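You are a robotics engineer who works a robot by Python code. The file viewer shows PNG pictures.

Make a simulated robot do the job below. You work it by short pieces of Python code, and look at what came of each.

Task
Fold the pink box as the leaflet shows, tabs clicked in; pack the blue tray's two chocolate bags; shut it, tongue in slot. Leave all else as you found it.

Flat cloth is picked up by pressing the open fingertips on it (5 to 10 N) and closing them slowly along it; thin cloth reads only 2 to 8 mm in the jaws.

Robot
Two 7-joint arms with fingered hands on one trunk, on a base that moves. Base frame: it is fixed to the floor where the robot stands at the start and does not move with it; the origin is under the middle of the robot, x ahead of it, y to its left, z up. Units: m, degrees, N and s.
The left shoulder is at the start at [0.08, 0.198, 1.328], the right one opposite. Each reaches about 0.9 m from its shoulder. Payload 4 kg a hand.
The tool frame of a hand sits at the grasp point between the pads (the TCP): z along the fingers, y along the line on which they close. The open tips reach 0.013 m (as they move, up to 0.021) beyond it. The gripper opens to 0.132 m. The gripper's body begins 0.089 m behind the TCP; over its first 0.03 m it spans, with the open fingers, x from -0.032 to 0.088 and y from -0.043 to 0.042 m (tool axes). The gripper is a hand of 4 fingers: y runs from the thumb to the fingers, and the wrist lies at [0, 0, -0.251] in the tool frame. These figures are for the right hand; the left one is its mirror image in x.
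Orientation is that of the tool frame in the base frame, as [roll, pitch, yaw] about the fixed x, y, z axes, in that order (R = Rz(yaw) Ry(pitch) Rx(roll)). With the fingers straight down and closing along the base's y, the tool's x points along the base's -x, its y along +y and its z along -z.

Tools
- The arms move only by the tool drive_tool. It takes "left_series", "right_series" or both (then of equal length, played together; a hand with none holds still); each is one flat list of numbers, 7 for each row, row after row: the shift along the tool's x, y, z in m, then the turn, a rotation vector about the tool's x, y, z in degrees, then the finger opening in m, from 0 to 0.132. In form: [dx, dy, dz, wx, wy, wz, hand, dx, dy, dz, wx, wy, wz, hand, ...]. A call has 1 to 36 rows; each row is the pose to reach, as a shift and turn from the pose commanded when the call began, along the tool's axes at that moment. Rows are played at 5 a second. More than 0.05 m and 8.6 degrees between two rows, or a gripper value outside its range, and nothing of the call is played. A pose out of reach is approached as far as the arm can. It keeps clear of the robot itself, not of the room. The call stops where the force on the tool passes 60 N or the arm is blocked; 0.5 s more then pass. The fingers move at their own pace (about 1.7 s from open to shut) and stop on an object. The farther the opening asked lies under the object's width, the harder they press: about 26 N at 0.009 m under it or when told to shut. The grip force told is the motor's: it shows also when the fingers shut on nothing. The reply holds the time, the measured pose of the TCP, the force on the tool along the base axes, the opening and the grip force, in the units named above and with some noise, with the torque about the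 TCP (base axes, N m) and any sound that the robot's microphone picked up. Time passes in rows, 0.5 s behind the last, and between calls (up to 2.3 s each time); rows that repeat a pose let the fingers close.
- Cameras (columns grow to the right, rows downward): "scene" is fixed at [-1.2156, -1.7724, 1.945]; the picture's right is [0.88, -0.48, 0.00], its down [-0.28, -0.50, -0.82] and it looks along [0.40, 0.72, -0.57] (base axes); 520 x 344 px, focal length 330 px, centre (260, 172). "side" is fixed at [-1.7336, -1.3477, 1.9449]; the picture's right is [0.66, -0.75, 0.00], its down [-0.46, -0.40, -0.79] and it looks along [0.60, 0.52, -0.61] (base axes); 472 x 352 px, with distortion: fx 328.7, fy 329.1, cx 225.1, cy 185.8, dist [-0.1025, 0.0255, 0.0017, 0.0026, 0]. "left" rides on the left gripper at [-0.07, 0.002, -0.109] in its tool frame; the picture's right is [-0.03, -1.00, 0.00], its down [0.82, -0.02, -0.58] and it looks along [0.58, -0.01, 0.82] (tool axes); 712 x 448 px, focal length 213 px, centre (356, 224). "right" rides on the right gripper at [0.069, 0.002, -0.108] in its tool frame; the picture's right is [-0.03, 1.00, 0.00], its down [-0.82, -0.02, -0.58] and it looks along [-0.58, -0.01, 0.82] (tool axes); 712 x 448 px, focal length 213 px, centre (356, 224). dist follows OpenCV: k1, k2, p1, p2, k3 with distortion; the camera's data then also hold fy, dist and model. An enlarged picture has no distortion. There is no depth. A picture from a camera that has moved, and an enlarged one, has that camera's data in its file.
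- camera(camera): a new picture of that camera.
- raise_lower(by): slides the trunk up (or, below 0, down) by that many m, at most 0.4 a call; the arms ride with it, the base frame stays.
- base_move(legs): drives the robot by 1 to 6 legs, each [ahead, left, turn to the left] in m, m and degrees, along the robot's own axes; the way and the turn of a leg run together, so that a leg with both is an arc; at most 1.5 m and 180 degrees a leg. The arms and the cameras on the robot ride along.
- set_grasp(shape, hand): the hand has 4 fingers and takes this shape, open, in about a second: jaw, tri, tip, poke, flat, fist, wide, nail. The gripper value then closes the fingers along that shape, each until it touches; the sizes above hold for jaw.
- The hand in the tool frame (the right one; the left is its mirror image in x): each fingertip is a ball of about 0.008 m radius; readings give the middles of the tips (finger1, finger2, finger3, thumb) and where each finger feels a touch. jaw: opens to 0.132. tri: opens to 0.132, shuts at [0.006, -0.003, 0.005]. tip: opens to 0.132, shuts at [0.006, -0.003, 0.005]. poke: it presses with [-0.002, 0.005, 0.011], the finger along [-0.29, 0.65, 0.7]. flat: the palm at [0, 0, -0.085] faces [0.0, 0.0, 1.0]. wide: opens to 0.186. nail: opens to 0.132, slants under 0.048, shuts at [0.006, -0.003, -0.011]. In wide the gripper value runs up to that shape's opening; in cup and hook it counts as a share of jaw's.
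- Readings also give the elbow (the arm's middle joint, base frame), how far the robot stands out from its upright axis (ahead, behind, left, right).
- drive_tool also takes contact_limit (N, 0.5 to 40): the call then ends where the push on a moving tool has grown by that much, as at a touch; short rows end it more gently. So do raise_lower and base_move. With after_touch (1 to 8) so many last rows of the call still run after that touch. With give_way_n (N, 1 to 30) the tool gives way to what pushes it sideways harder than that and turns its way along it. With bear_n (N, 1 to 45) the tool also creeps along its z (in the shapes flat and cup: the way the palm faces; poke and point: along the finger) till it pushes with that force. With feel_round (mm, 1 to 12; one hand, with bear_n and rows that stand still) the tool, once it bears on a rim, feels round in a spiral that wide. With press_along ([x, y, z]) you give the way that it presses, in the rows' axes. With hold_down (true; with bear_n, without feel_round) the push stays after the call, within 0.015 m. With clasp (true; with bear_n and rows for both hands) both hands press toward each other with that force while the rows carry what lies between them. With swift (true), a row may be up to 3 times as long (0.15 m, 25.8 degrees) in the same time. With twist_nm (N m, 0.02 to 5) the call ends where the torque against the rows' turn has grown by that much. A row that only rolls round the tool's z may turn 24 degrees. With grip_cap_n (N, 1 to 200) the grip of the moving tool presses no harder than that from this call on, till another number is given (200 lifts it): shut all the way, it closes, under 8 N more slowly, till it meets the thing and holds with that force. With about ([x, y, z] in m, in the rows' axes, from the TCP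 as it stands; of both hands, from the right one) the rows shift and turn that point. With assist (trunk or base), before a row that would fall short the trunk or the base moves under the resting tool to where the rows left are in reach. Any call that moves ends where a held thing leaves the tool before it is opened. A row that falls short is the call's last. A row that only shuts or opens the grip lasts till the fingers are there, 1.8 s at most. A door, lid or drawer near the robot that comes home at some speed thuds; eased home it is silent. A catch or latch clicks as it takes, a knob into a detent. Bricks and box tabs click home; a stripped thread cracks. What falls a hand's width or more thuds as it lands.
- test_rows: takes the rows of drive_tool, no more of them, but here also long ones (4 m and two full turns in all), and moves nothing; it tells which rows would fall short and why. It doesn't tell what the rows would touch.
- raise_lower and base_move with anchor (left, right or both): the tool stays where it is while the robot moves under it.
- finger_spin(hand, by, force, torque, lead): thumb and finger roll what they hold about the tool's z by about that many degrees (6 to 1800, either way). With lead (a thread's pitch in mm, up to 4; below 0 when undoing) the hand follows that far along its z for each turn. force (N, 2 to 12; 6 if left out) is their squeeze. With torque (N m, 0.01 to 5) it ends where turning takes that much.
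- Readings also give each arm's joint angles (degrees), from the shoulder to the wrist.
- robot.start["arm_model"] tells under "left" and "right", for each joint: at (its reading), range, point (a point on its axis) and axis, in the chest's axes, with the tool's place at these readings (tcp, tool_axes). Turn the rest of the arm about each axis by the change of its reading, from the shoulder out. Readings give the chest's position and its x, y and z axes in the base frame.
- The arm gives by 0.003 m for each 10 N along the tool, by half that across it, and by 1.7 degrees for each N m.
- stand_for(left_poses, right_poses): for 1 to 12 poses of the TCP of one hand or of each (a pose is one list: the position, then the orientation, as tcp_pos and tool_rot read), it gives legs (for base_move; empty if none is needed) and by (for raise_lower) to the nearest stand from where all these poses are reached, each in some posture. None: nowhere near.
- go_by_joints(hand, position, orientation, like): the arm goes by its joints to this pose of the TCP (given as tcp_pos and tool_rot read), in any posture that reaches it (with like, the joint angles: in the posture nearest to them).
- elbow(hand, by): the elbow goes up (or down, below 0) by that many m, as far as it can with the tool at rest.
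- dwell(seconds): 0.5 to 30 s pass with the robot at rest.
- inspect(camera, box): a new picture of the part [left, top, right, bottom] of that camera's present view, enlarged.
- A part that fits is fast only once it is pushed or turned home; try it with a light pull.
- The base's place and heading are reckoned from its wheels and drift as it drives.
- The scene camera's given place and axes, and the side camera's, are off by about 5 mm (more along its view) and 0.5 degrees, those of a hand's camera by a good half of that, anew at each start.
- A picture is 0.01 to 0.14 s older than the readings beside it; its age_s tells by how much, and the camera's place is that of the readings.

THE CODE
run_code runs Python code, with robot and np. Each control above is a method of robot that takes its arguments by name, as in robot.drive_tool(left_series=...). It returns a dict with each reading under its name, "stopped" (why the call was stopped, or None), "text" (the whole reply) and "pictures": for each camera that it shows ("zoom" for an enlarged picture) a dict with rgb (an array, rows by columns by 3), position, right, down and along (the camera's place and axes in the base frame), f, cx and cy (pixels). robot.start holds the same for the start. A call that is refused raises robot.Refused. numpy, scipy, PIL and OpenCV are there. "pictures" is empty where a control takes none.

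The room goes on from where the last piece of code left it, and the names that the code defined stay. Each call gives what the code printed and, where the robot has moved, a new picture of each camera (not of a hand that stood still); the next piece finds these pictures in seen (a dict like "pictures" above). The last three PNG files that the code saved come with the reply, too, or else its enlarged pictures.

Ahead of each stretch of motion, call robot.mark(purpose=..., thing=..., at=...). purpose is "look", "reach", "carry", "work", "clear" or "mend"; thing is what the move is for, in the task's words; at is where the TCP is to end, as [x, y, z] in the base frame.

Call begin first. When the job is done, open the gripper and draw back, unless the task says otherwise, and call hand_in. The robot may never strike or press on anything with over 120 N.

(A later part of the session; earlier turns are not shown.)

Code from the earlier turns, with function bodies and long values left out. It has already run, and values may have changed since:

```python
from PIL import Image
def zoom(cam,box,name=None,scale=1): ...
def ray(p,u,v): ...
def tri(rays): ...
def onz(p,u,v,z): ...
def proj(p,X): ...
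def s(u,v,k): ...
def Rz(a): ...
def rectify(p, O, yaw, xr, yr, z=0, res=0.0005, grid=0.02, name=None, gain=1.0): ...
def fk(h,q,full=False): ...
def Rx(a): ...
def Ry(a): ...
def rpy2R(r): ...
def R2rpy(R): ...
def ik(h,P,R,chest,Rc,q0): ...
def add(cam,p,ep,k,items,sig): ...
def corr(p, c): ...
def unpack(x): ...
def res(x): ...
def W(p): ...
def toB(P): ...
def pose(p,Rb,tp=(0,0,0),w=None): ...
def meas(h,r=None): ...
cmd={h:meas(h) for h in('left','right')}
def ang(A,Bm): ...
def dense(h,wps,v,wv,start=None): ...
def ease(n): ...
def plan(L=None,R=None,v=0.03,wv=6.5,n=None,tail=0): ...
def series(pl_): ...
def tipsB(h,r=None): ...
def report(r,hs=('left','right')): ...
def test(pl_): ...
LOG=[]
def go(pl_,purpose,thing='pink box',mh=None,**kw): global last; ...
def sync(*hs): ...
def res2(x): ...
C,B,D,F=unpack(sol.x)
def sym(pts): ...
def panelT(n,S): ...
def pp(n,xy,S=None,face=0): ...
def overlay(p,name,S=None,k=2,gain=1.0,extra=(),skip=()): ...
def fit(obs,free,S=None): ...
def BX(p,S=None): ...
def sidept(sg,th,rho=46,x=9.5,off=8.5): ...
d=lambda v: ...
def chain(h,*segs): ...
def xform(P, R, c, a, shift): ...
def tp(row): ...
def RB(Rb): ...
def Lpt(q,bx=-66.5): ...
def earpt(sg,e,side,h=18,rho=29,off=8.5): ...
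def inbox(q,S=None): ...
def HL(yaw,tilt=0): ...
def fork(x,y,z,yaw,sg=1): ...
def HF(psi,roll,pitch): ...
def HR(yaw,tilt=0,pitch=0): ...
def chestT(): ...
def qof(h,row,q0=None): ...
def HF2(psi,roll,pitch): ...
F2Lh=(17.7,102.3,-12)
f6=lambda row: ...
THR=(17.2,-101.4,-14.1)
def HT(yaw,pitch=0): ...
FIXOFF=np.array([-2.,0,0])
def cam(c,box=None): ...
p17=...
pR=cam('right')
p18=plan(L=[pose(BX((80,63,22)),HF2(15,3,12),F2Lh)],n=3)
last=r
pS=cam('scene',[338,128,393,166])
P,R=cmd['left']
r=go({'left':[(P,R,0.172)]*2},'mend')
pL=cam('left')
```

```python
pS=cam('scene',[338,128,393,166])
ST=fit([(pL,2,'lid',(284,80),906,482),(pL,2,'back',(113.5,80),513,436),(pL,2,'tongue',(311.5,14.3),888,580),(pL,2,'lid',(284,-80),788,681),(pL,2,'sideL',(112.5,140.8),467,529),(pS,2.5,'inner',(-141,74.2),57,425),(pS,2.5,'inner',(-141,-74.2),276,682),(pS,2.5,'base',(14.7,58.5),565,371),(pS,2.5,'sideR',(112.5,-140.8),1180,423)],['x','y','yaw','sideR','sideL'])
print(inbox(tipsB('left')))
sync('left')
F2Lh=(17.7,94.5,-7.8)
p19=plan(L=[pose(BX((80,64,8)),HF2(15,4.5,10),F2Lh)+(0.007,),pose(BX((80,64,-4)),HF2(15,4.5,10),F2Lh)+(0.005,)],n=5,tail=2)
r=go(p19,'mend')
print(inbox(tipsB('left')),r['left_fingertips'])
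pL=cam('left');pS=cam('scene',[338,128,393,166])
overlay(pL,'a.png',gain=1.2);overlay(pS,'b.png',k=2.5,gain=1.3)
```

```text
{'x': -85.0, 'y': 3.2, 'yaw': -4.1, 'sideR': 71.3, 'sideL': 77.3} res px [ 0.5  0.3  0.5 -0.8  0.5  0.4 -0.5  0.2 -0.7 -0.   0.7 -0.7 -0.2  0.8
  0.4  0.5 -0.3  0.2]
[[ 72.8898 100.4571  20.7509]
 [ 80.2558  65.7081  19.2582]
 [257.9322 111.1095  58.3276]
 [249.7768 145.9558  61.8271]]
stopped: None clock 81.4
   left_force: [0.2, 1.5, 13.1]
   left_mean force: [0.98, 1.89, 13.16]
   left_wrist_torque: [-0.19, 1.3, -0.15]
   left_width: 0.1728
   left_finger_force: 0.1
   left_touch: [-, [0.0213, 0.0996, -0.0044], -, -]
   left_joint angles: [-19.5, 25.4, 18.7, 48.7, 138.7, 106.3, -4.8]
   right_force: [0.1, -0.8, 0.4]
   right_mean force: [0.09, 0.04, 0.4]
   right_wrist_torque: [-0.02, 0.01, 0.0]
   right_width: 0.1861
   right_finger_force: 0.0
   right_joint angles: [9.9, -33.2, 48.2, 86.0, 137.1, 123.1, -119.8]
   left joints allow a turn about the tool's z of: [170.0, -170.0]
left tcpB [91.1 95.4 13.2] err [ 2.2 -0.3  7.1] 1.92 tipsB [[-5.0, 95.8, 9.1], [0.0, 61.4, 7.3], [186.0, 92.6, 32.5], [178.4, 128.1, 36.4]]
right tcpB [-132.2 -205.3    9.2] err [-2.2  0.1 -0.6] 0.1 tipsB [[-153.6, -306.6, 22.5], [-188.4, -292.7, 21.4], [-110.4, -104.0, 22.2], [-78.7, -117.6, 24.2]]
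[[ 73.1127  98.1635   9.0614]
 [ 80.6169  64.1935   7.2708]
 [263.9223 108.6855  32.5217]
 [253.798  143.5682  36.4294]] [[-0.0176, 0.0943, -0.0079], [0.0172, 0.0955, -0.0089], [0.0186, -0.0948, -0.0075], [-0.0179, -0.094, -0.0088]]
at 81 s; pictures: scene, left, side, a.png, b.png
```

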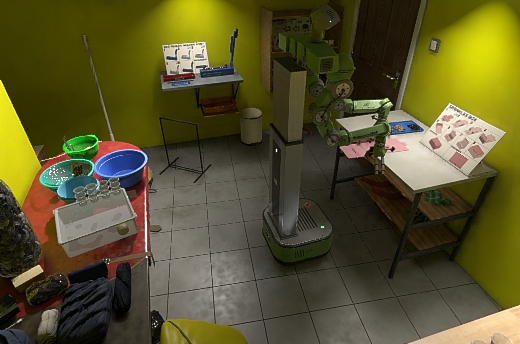

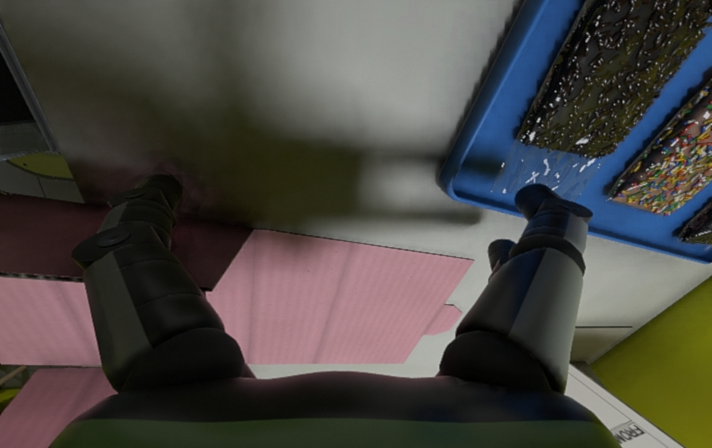

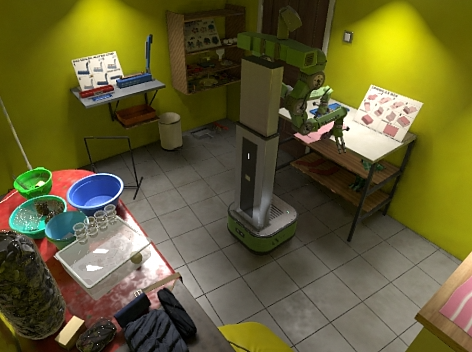

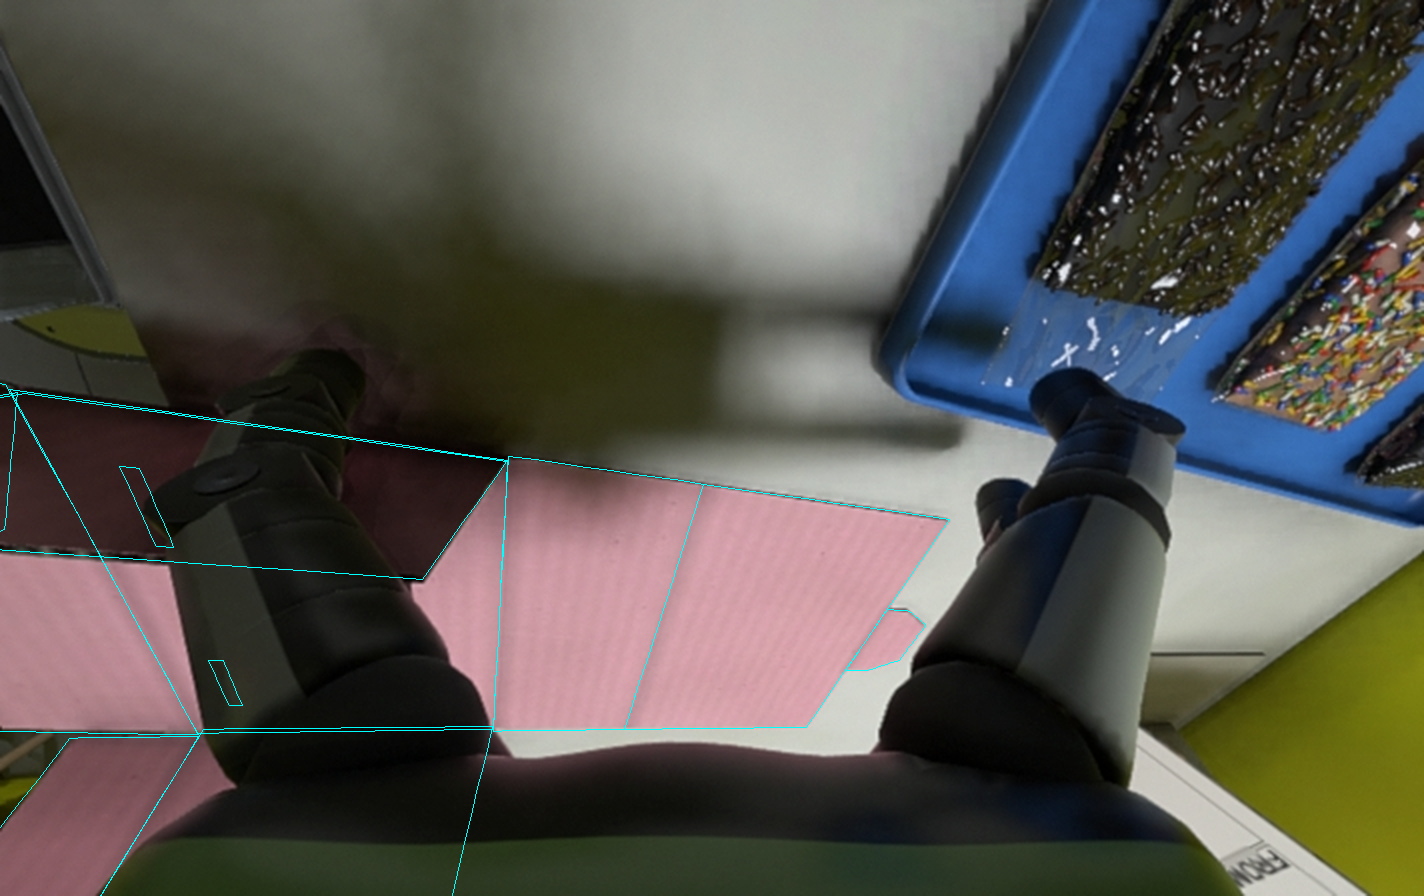

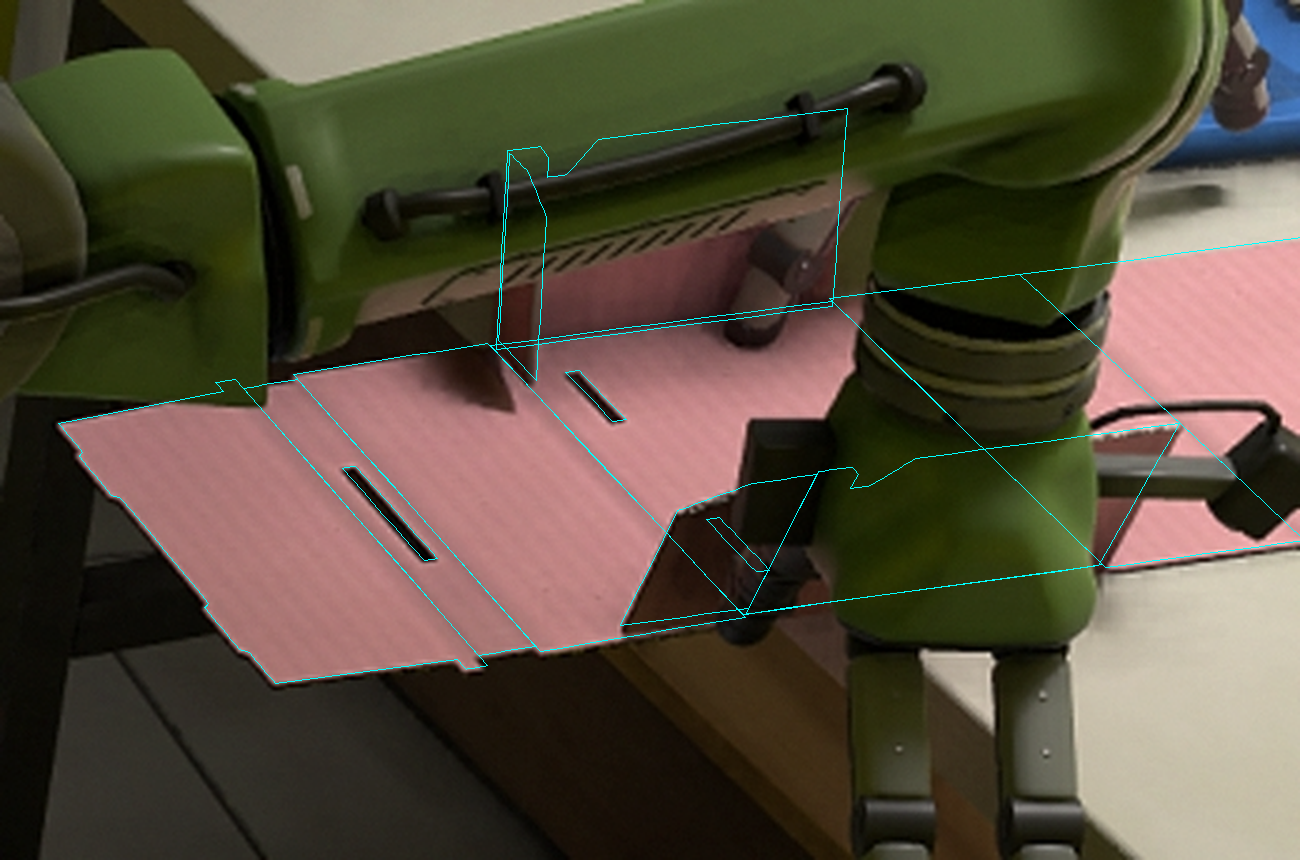

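```python
sync('right');print(last['right_fingertips'])
def rf(x,y,z,yaw): return pose(BX((x,-y,z)),HT(yaw),THR)
inn=[rf(9,102,28,-22),rf(1,95,28,-42),rf(-2,92,28,-62),rf(3,90.5,28,-74),rf(14,90,28,-80),rf(21,90,28,-80)]
out=[rf(3,92,28,-79),rf(-14,98,29,-73),rf(-28,110,29,-62)]
p20=chain('right',(inn,dict(v=0.013,tail=7)),(out,dict(v=0.014)))
print(len(p20['right']))
t=robot.test_rows(**series(p20));print(t['text'][:200])
if 'every row' in t['text']:
    r=go(p20,'work')
    print(inbox(tipsB('right')),r['right_fingertips'])
    S1=dict(ST,earR=75)
    pL=cam('left');pR=cam('right');pS=cam('scene',[338,128,393,166])
    overlay(pL,'a.png',S1,gain=1.2);overlay(pS,'b.png',S1,k=2.5,gain=1.3);overlay(pR,'c.png',S1,gain=1.4)
```

```text
[[0.0184, 0.1019, -0.0131], [-0.019, 0.1021, -0.0132], [-0.0173, -0.1021, -0.0132], [0.0172, -0.1014, -0.0141]]
28
every row is in reach
right fingertips at the last pose, as now bent (base frame): [[0.033, -0.593, 0.829], [0.026, -0.558, 0.829], [0.225, -0.517, 0.829], [0.232, -0.552, 0.83]]
stopped: None clock 87.5
   left_force: [0.7, 1.4, 12.9]
   left_wrist_torque: [-0.23, 1.37, -0.13]
   left_width: 0.1728
   left_finger_force: 0.1
   left_touch: [-, [0.0209, 0.1002, -0.0045], -, -]
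   left_joint angles: [-19.5, 25.5, 18.5, 48.6, 138.8, 106.2, -4.7]
   right_force: [0.1, -0.4, -0.6]
   right_wrist_torque: [0.01, -0.02, 0.02]
   right_width: 0.1861
   right_finger_force: 0.0
   right_joint angles: [-6.5, -44.9, 40.5, 105.9, 135.2, 126.9, -61.5]
   right joints allow a turn about the tool's z of: [240.0, -120.0]
left tcpB [90.6 94.6 13.8] err [ 1.7 -1.1  7.7] 1.91 tipsB [[-5.6, 94.8, 9.7], [0.2, 59.5, 7.1], [185.5, 91.9, 33.1], [177.9, 127.4, 37.0]]
right tcpB [-220.1 -129.4   16.4] err [0.5 0.4 1.5] 0.3 tipsB [[-305.9, -187.5, 29.4], [-321.1, -153.3, 29.7], [-133.6, -72.4, 29.7], [-120.3, -104.3, 30.4]]
[[-206.521  -206.0425   29.3957]
 [-224.2244 -173.0984   29.6915]
 [ -43.0399  -78.9033   29.6826]
 [ -27.4881 -109.712    30.4019]] [[0.0184, 0.1019, -0.0131], [-0.019, 0.1021, -0.0132], [-0.0173, -0.1021, -0.0132], [0.0172, -0.1014, -0.0141]]
at 88 s; pictures: scene, right, side, a.png, b.png, c.png
```

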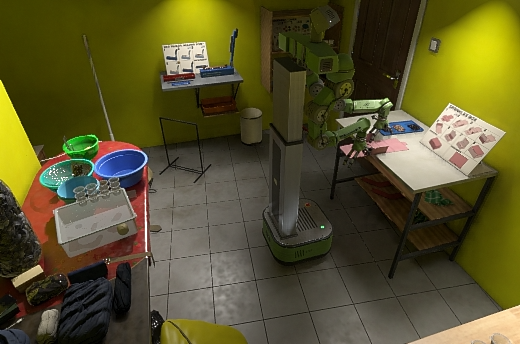

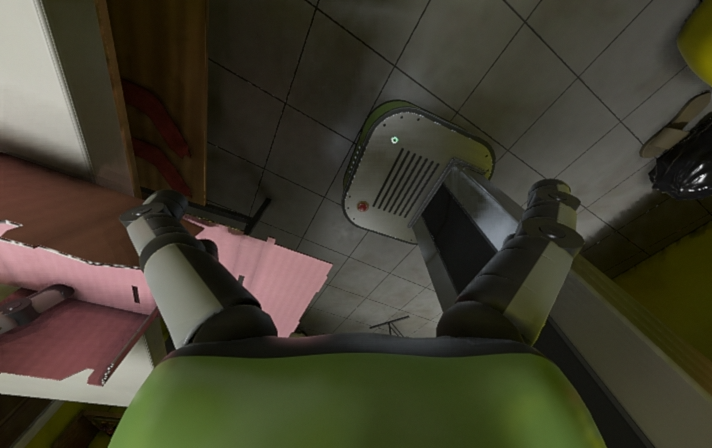

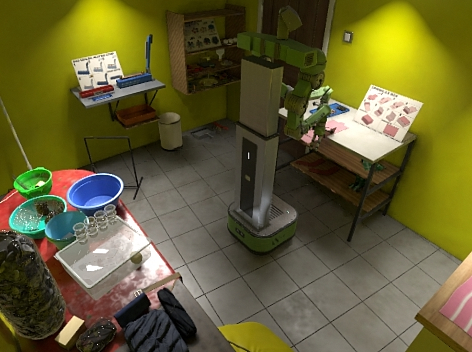

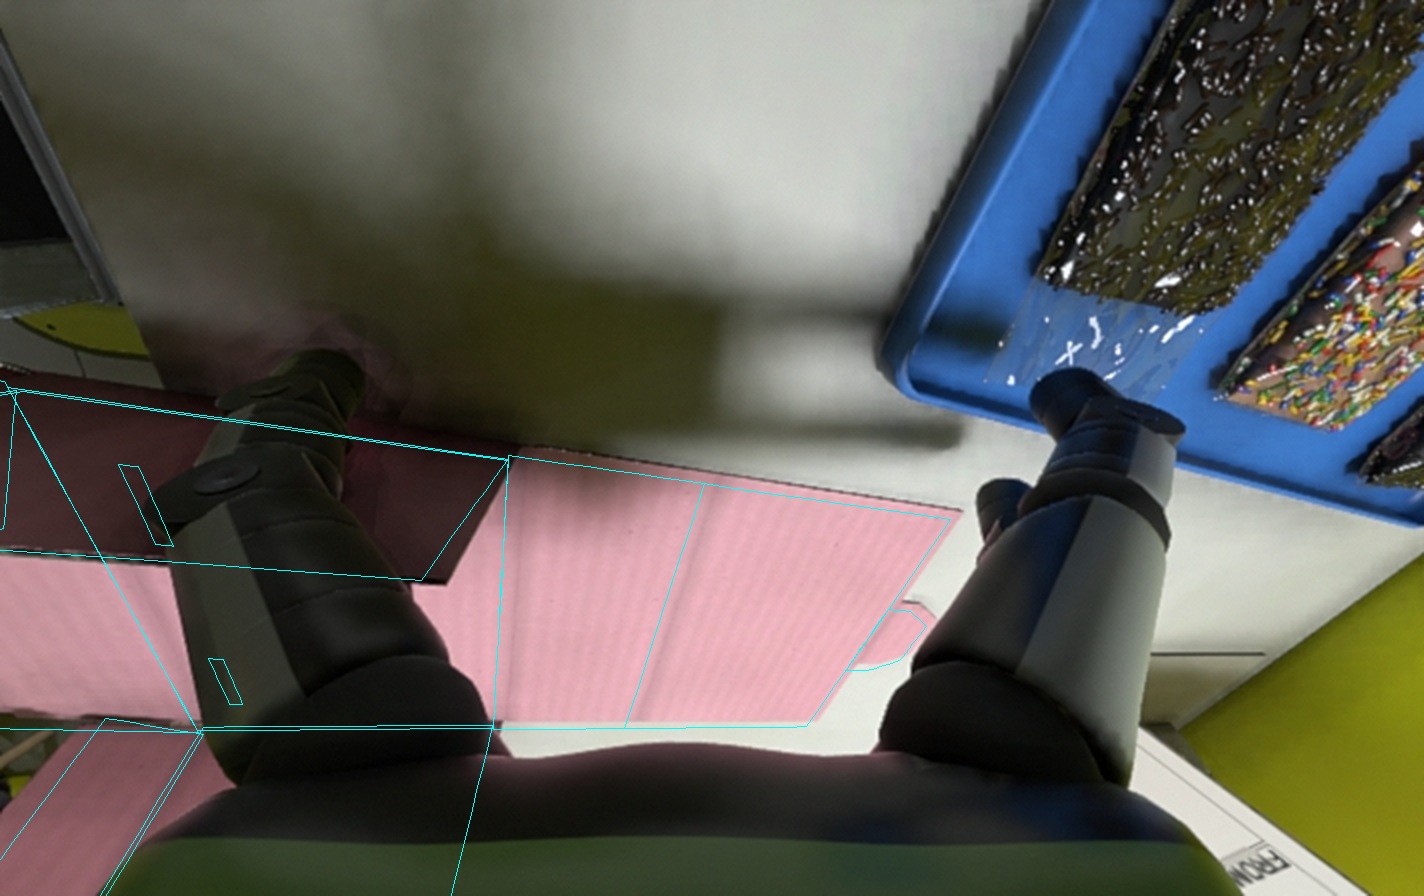

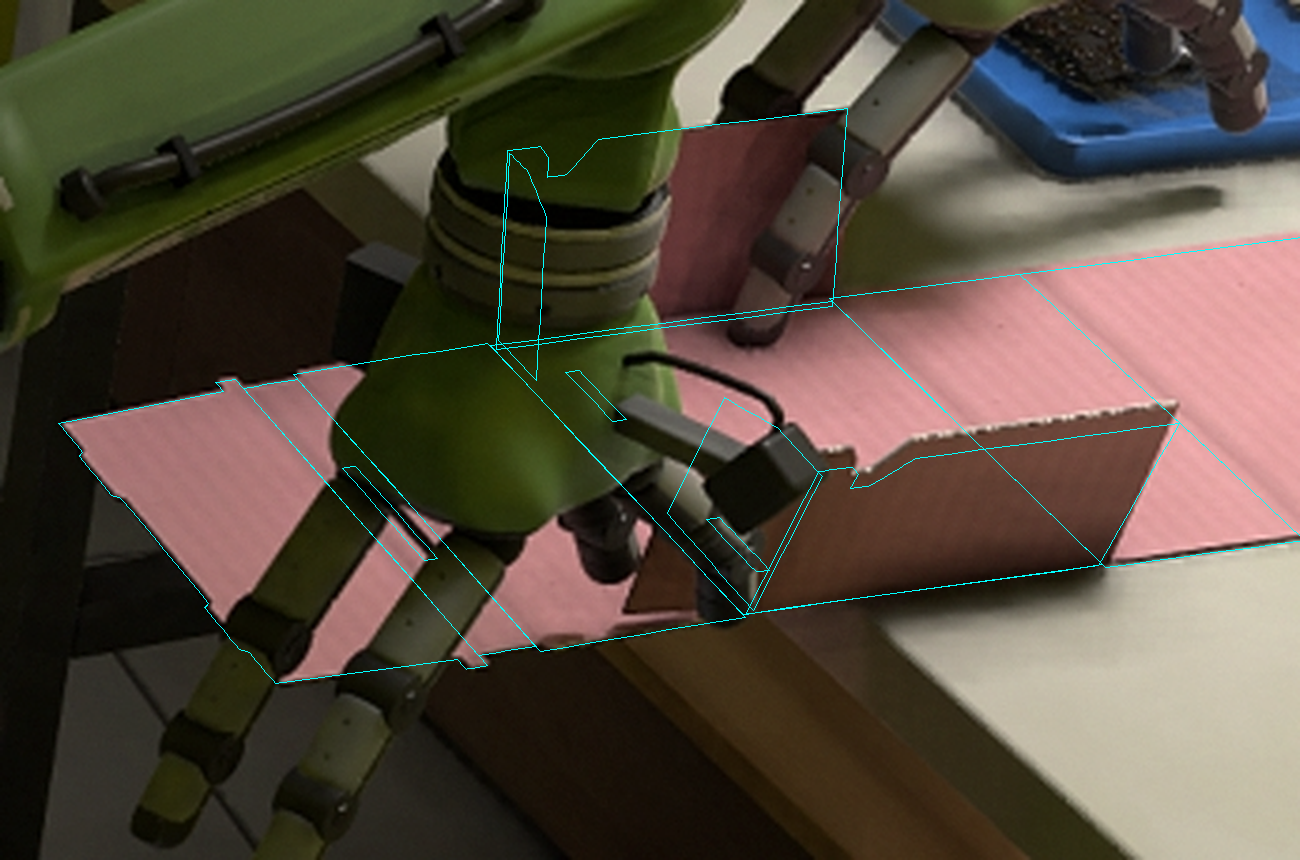

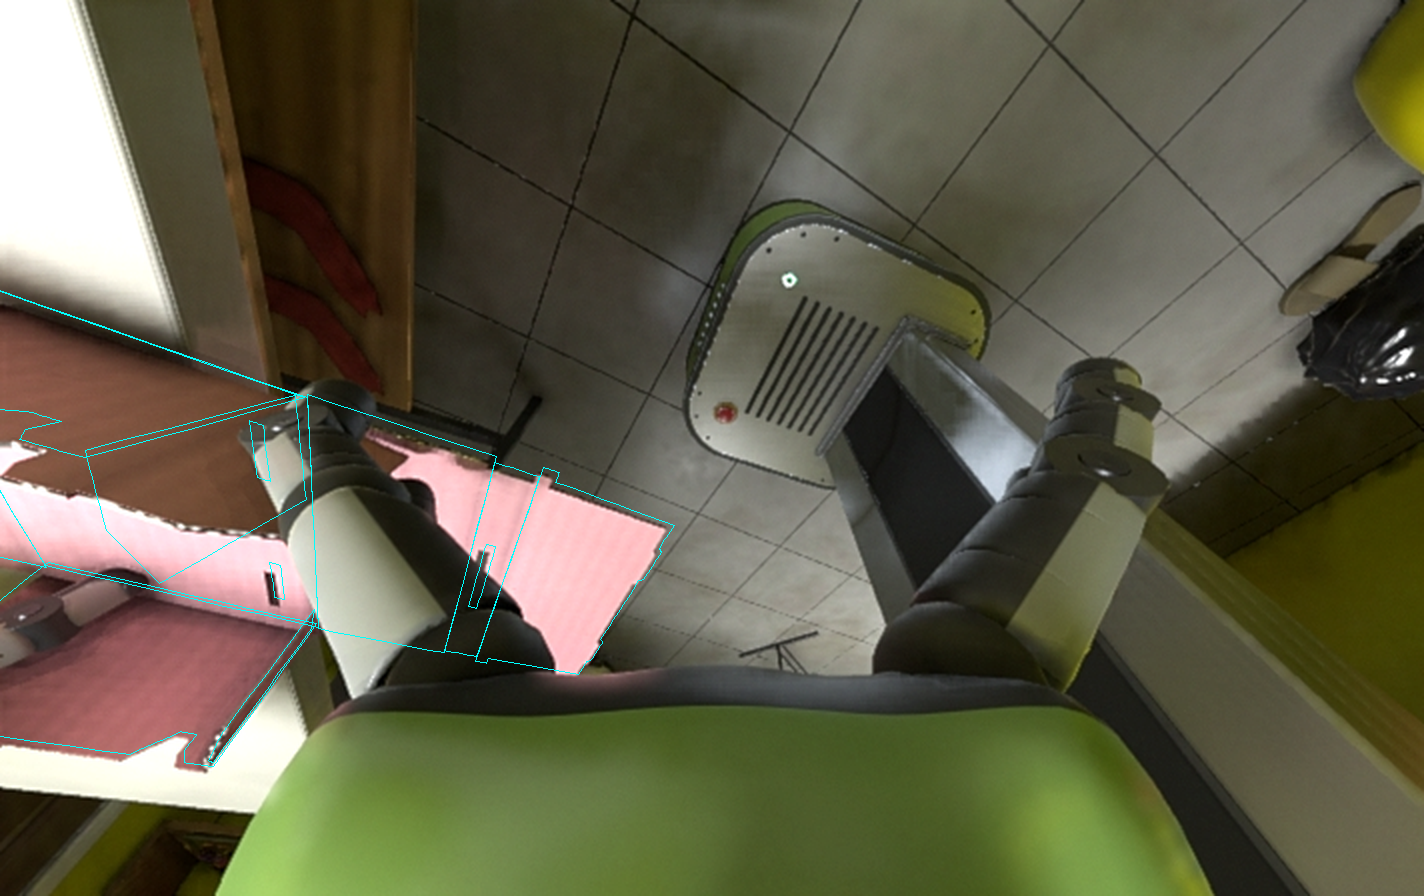

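```python
pR=cam('right',[0,130,300,400]);pS=cam('scene',[355,138,383,160]);pS2=cam('side',[300,125,335,152])
ST=fit([(pL,2,'lid',(284,80),962,510),(pL,2,'back',(113.5,80),519,448),(pL,2,'lid',(284,-80),817,721),(pL,2,'sideL',(112.5,140.8),446,585),(pL,2,'back',(113.5,-80),501,721)],['x','y','yaw','sideL'])
S1=dict(ST,earR=12,sideR=78)
overlay(pR,'a.png',S1,gain=1.4);overlay(pS,'b.png',S1,k=2.5,gain=1.5);overlay(pS2,'c.png',S1,k=2.5,gain=1.5)
print(inbox(tipsB('right')))
```

```text
{'x': -81.1, 'y': 7.2, 'yaw': -4.1, 'sideL': 81.3} res px [ 1.6  1.5  2.2 -1.1 -0.4  0.9 -1.9 -0.1  0.9  2.1]
[[-210.2476 -210.2314   29.3957]
 [-227.9386 -177.2806   29.6915]
 [ -46.7185  -83.1541   29.6826]
 [ -31.1784 -113.9687   30.4019]]
at 88 s; pictures: a.png, b.png, c.png
```

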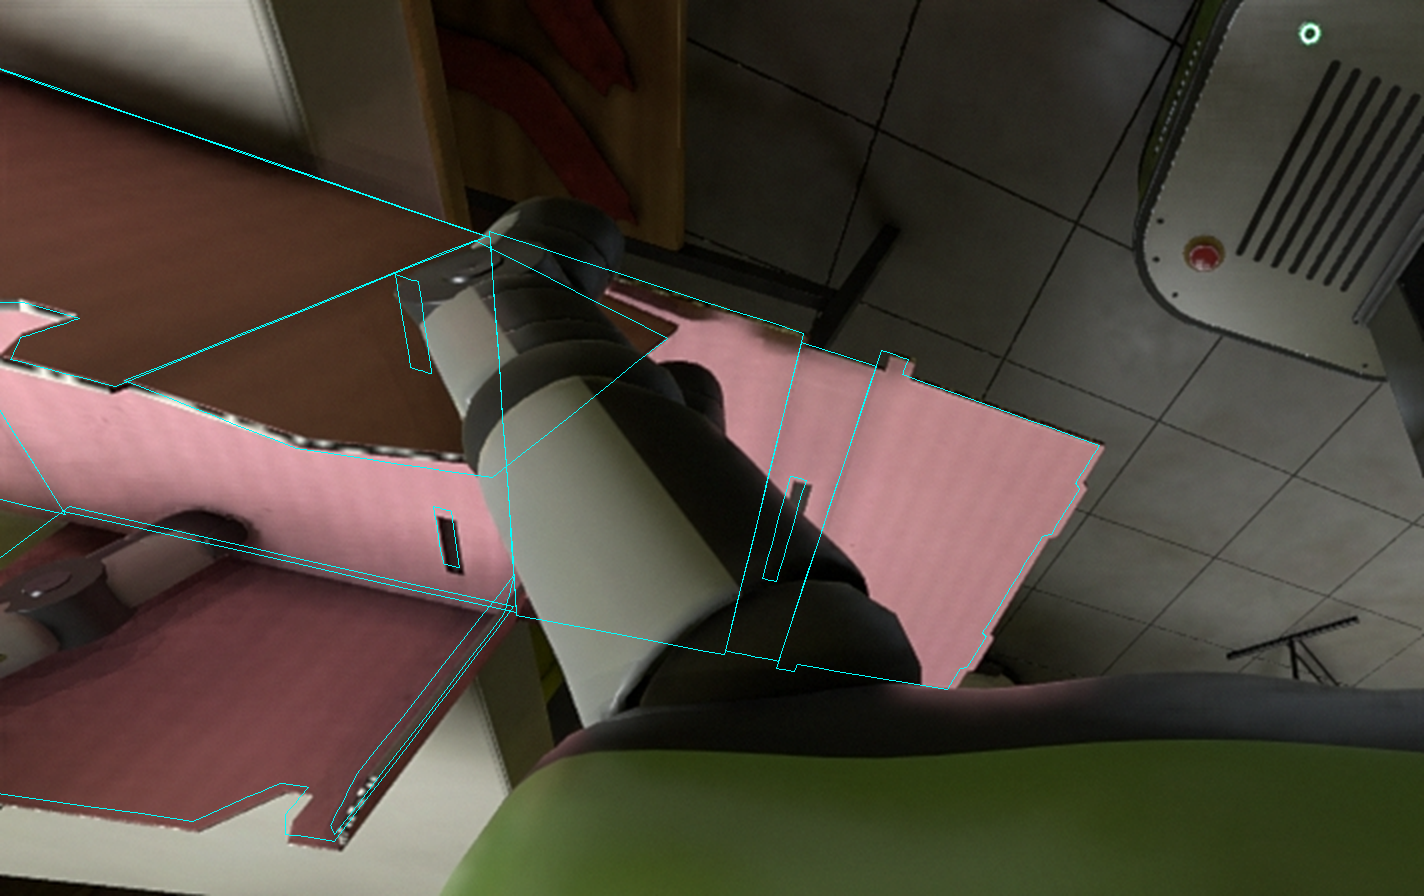

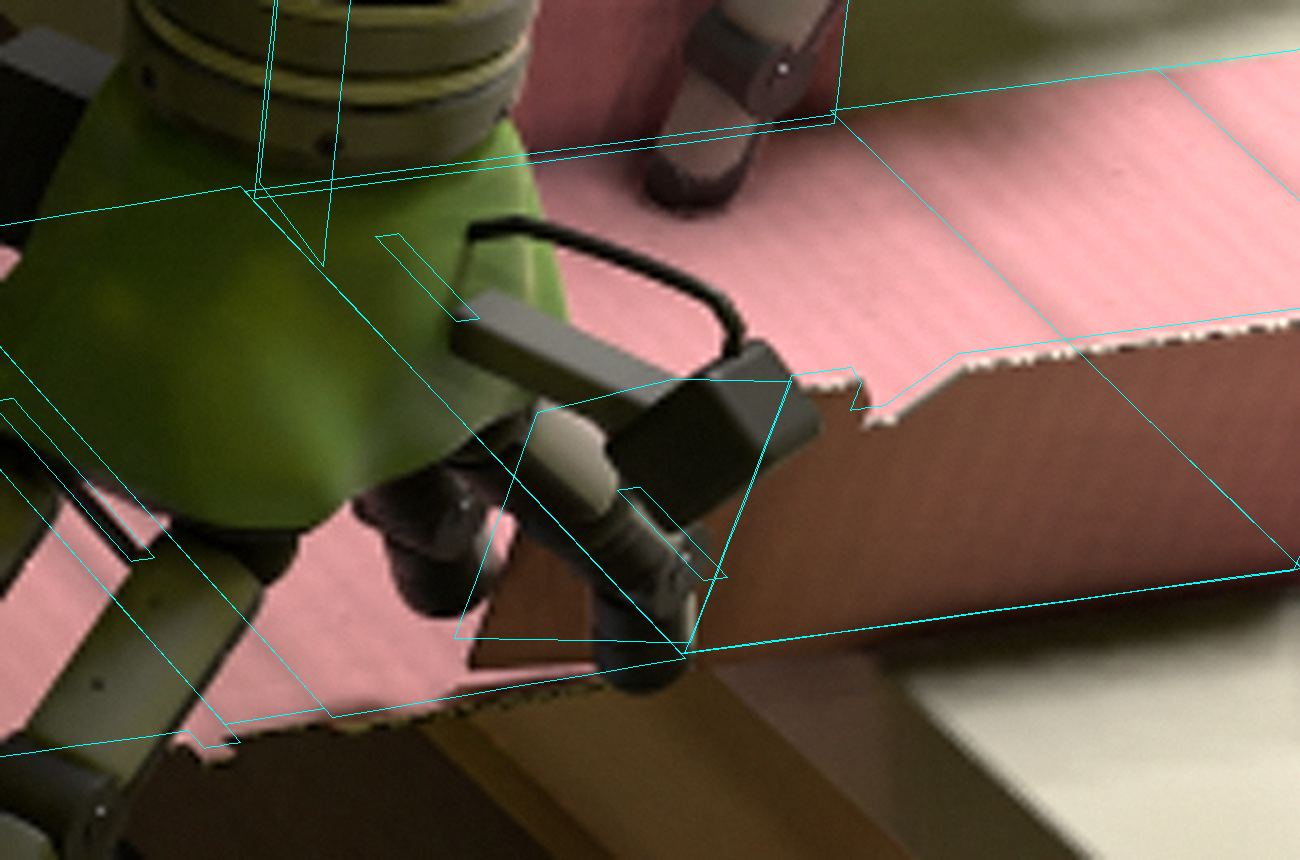

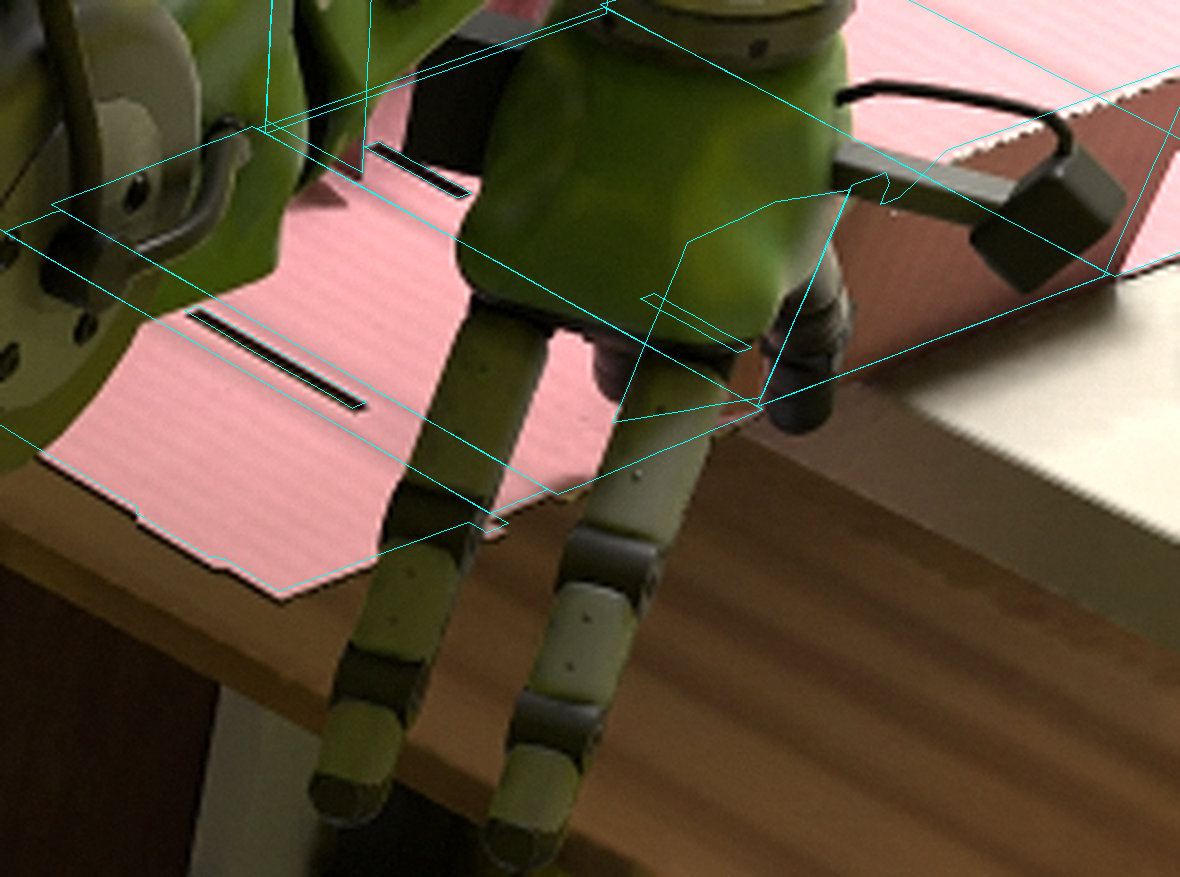

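```python
ST.update(earR=8,sideR=77)
wps=[pose(BX((-31,-103,16)),HT(-57),THR)]
for e,yw,sd,rho in ((5,-56,77,31),(28,-58,82,31),(52,-62,84,30),(78,-68,82,28)):
    wps.append(pose(earpt(-1,e,sd,h=14,rho=rho),HT(yw),THR)+(0.009,))
p21=plan(R=wps,v=0.012)
for row in p21['right']:print(np.round(inbox(tp(row))[2:]).tolist())
r=go(p21,'mend')
print(inbox(tipsB('right')),r['right_fingertips'])
S1=dict(ST,earR=78,sideR=82)
pR=cam('right',[0,130,300,400]);pS=cam('scene',[345,128,393,166]);pL=cam('left')
overlay(pR,'a.png',S1,gain=1.4);overlay(pS,'b.png',S1,k=2.5,gain=1.5);overlay(pL,'c.png',S1,gain=1.3)
```

```text
[[-48.0, -80.0, 22.0], [-30.0, -111.0, 22.0]]
[[-50.0, -73.0, 15.0], [-30.0, -103.0, 15.0]]
[[-49.0, -65.0, 11.0], [-29.0, -95.0, 11.0]]
[[-49.0, -56.0, 10.0], [-29.0, -86.0, 10.0]]
[[-49.0, -49.0, 11.0], [-29.0, -79.0, 11.0]]
[[-47.0, -42.0, 13.0], [-29.0, -73.0, 13.0]]
[[-44.0, -36.0, 13.0], [-26.0, -67.0, 13.0]]
[[-40.0, -31.0, 13.0], [-23.0, -62.0, 13.0]]
[[-34.0, -27.0, 14.0], [-19.0, -59.0, 14.0]]
[[-28.0, -24.0, 15.0], [-14.0, -57.0, 15.0]]
[[-25.0, -22.0, 15.0], [-12.0, -56.0, 15.0]]
stopped: None clock 90.5
   left_force: [-0.4, 0.8, 13.5]
   left_wrist_torque: [-0.24, 1.38, -0.13]
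   left_width: 0.173
   left_finger_force: 0.0
   left_touch: [-, [0.0209, 0.0986, -0.0028], -, -]
   left_joint angles: [-19.5, 25.6, 18.6, 48.5, 138.9, 106.3, -4.8]
   right_force: [-1.0, -0.9, -0.7]
   right_wrist_torque: [-0.02, -0.02, -0.02]
   right_width: 0.1827
   right_finger_force: 0.0
   right_touch: [-, -, -, [0.023, -0.1061, -0.0149]]
   right_joint angles: [-21.6, -35.5, 37.4, 100.1, 134.8, 127.6, -40.7]
   right joints allow a turn about the tool's z of: [220.0, -140.0]
left tcpB [90.1 94.5 13.9] err [ 1.2 -1.2  7.8] 2.14 tipsB [[-6.1, 94.8, 10.0], [-0.3, 59.5, 7.5], [185.1, 91.7, 33.0], [177.5, 127.3, 36.8]]
right tcpB [-197.9  -61.2    3.3] err [1.5 0.4 1.2] 0.31 tipsB [[-289.3, -110.0, 16.3], [-300.9, -74.4, 16.6], [-107.1, -12.9, 15.1], [-98.0, -49.2, 15.5]]
[[-199.2547 -131.746    16.2957]
 [-213.4045  -97.1266   16.5915]
 [ -24.5495  -21.8594   15.0878]
 [ -12.8103  -57.4531   15.492 ]] [[0.0184, 0.1019, -0.0131], [-0.019, 0.1021, -0.0132], [-0.0183, -0.1012, -0.0117], [0.0191, -0.0988, -0.0123]]
at 90 s; pictures: scene, right, side, a.png, b.png, c.png
```

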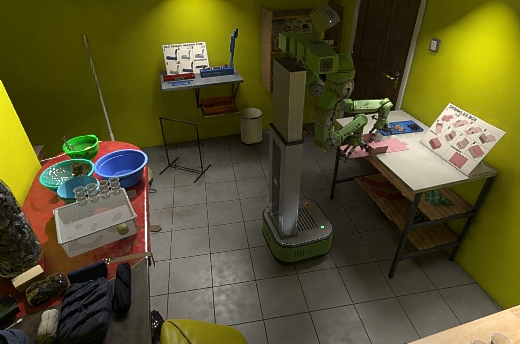

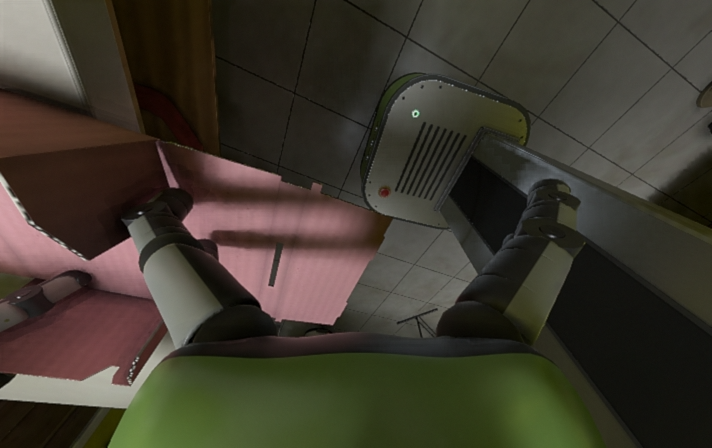

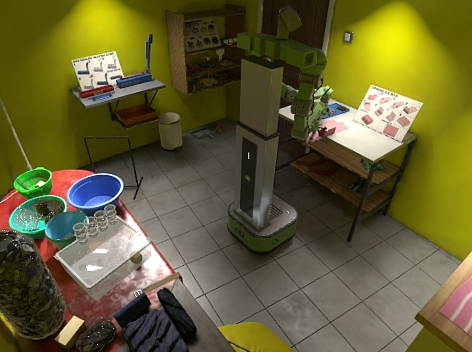

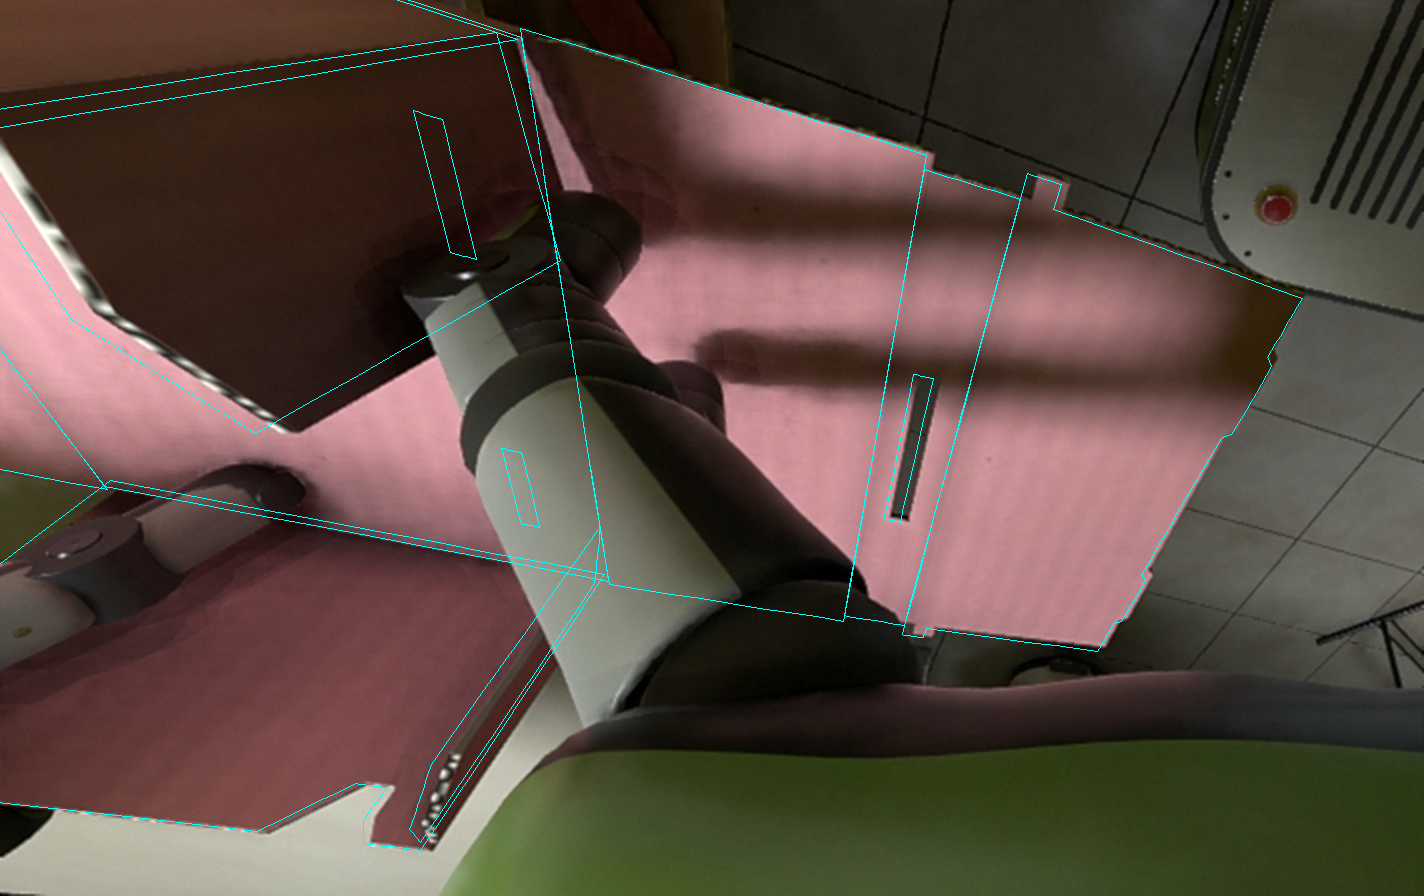

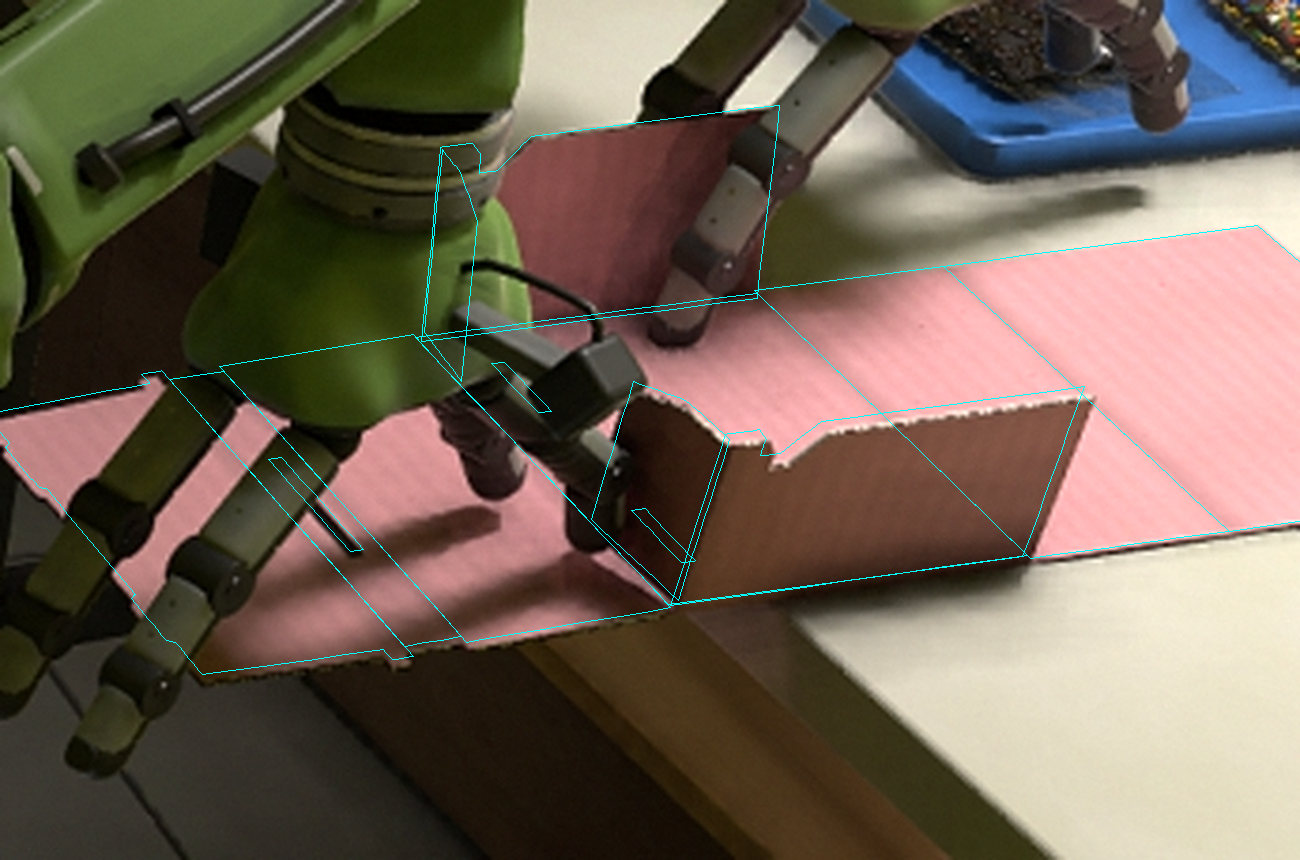

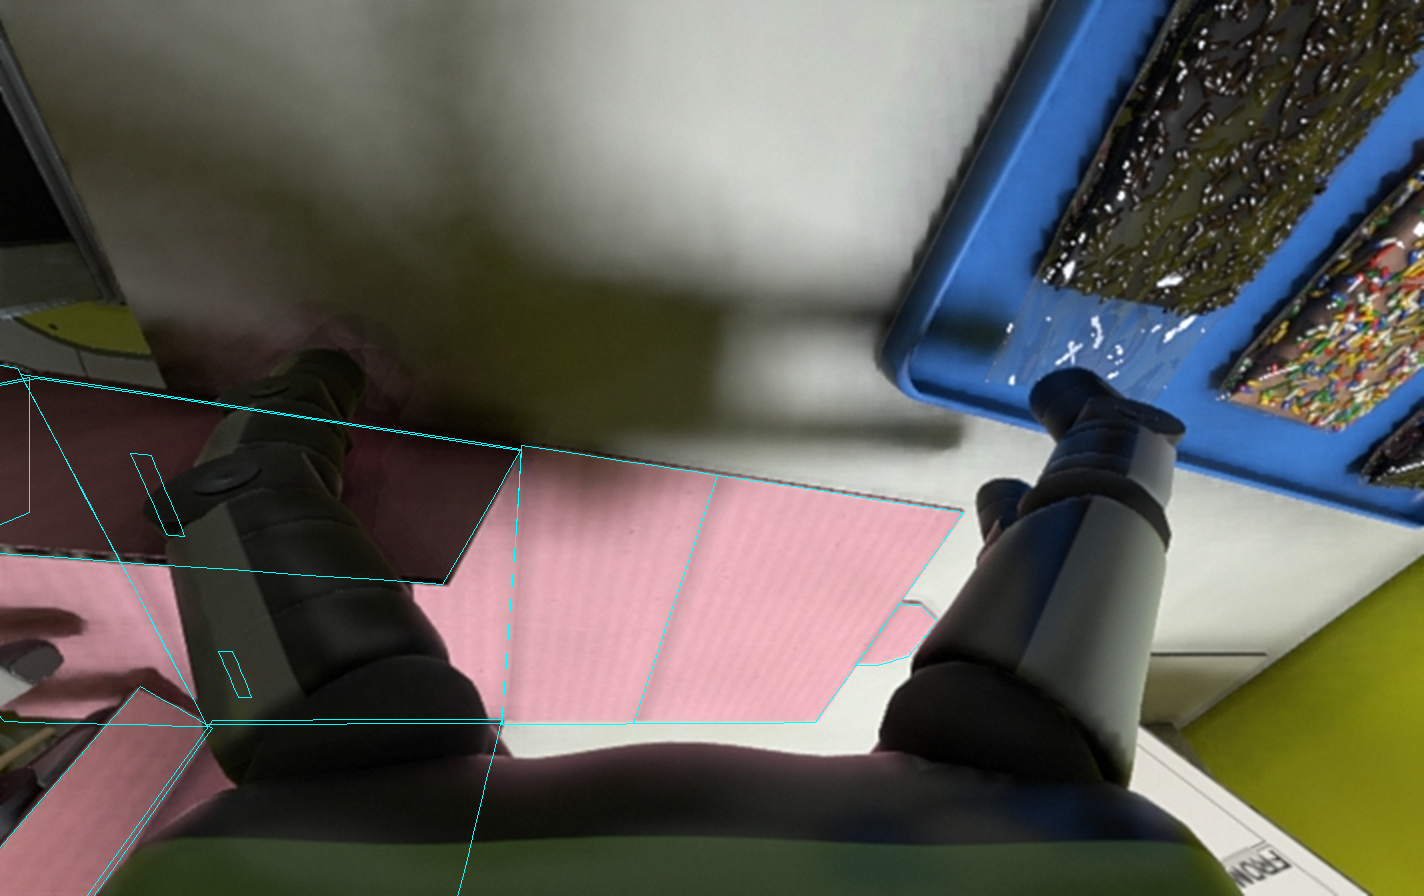

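```python
E=lambda e,yw,sd,rho,h=14:pose(earpt(-1,e,sd,h=h,rho=rho),HT(yw),THR)
p22=chain('right',([E(100,-74,80,27),E(120,-80,77,25),E(137,-82,74,24)],dict(v=0.008,tail=7)),([E(118,-78,77,24),E(96,-72,80,24),E(74,-66,80,24),E(55,-58,80,25),pose(BX((-36,-90,18)),HT(-48),THR)],dict(v=0.011)))
r=go(p22,'work')
print(inbox(tipsB('right')),r['right_fingertips'])
S1=dict(ST,earR=76,sideR=76)
pR=cam('right',[0,130,300,400]);pS=cam('scene',[345,128,393,166]);pL=cam('left')
overlay(pR,'a.png',S1,gain=1.4);overlay(pS,'b.png',S1,k=2.5,gain=1.5);overlay(pL,'c.png',S1,gain=1.3)
```

```text
stopped: None clock 96.0
   left_force: [-1.4, 1.5, 13.5]
   left_wrist_torque: [-0.23, 1.36, -0.12]
   left_width: 0.1729
   left_finger_force: 0.1
   left_touch: [-, [0.0208, 0.099, -0.0031], -, -]
   left_joint angles: [-19.5, 25.5, 18.6, 48.5, 138.9, 106.4, -4.8]
   right_force: [-0.3, 0.0, 0.7]
   right_wrist_torque: [0.02, -0.03, -0.01]
   right_width: 0.1845
   right_finger_force: 0.1
   right_joint angles: [-6.4, -43.8, 40.4, 103.1, 137.1, 123.9, -73.4]
   right joints allow a turn about the tool's z of: [250.0, -100.0]
left tcpB [90.9 93.5 12.6] err [ 2.  -2.2  6.5] 2.22 tipsB [[-5.3, 93.7, 8.9], [0.9, 58.3, 5.7], [185.9, 90.9, 31.5], [178.3, 126.4, 35.3]]
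right tcpB [-213.8 -129.5    4. ] err [ 0.2 -0.8  0.1] 0.45 tipsB [[-283.3, -206.4, 16.6], [-306.3, -176.9, 16.9], [-144.8, -53.3, 16.1], [-123.3, -82.5, 17.9]]
[[-186.4091 -227.4757   16.6399]
 [-211.4495 -199.6962   16.935 ]
 [ -59.2498  -64.9065   16.141 ]
 [ -35.6779  -92.4025   17.949 ]] [[0.0184, 0.1019, -0.0131], [-0.019, 0.1021, -0.0132], [-0.0183, -0.1012, -0.0117], [0.0179, -0.1005, -0.0137]]
at 96 s; pictures: scene, right, side, a.png, b.png, c.png
```

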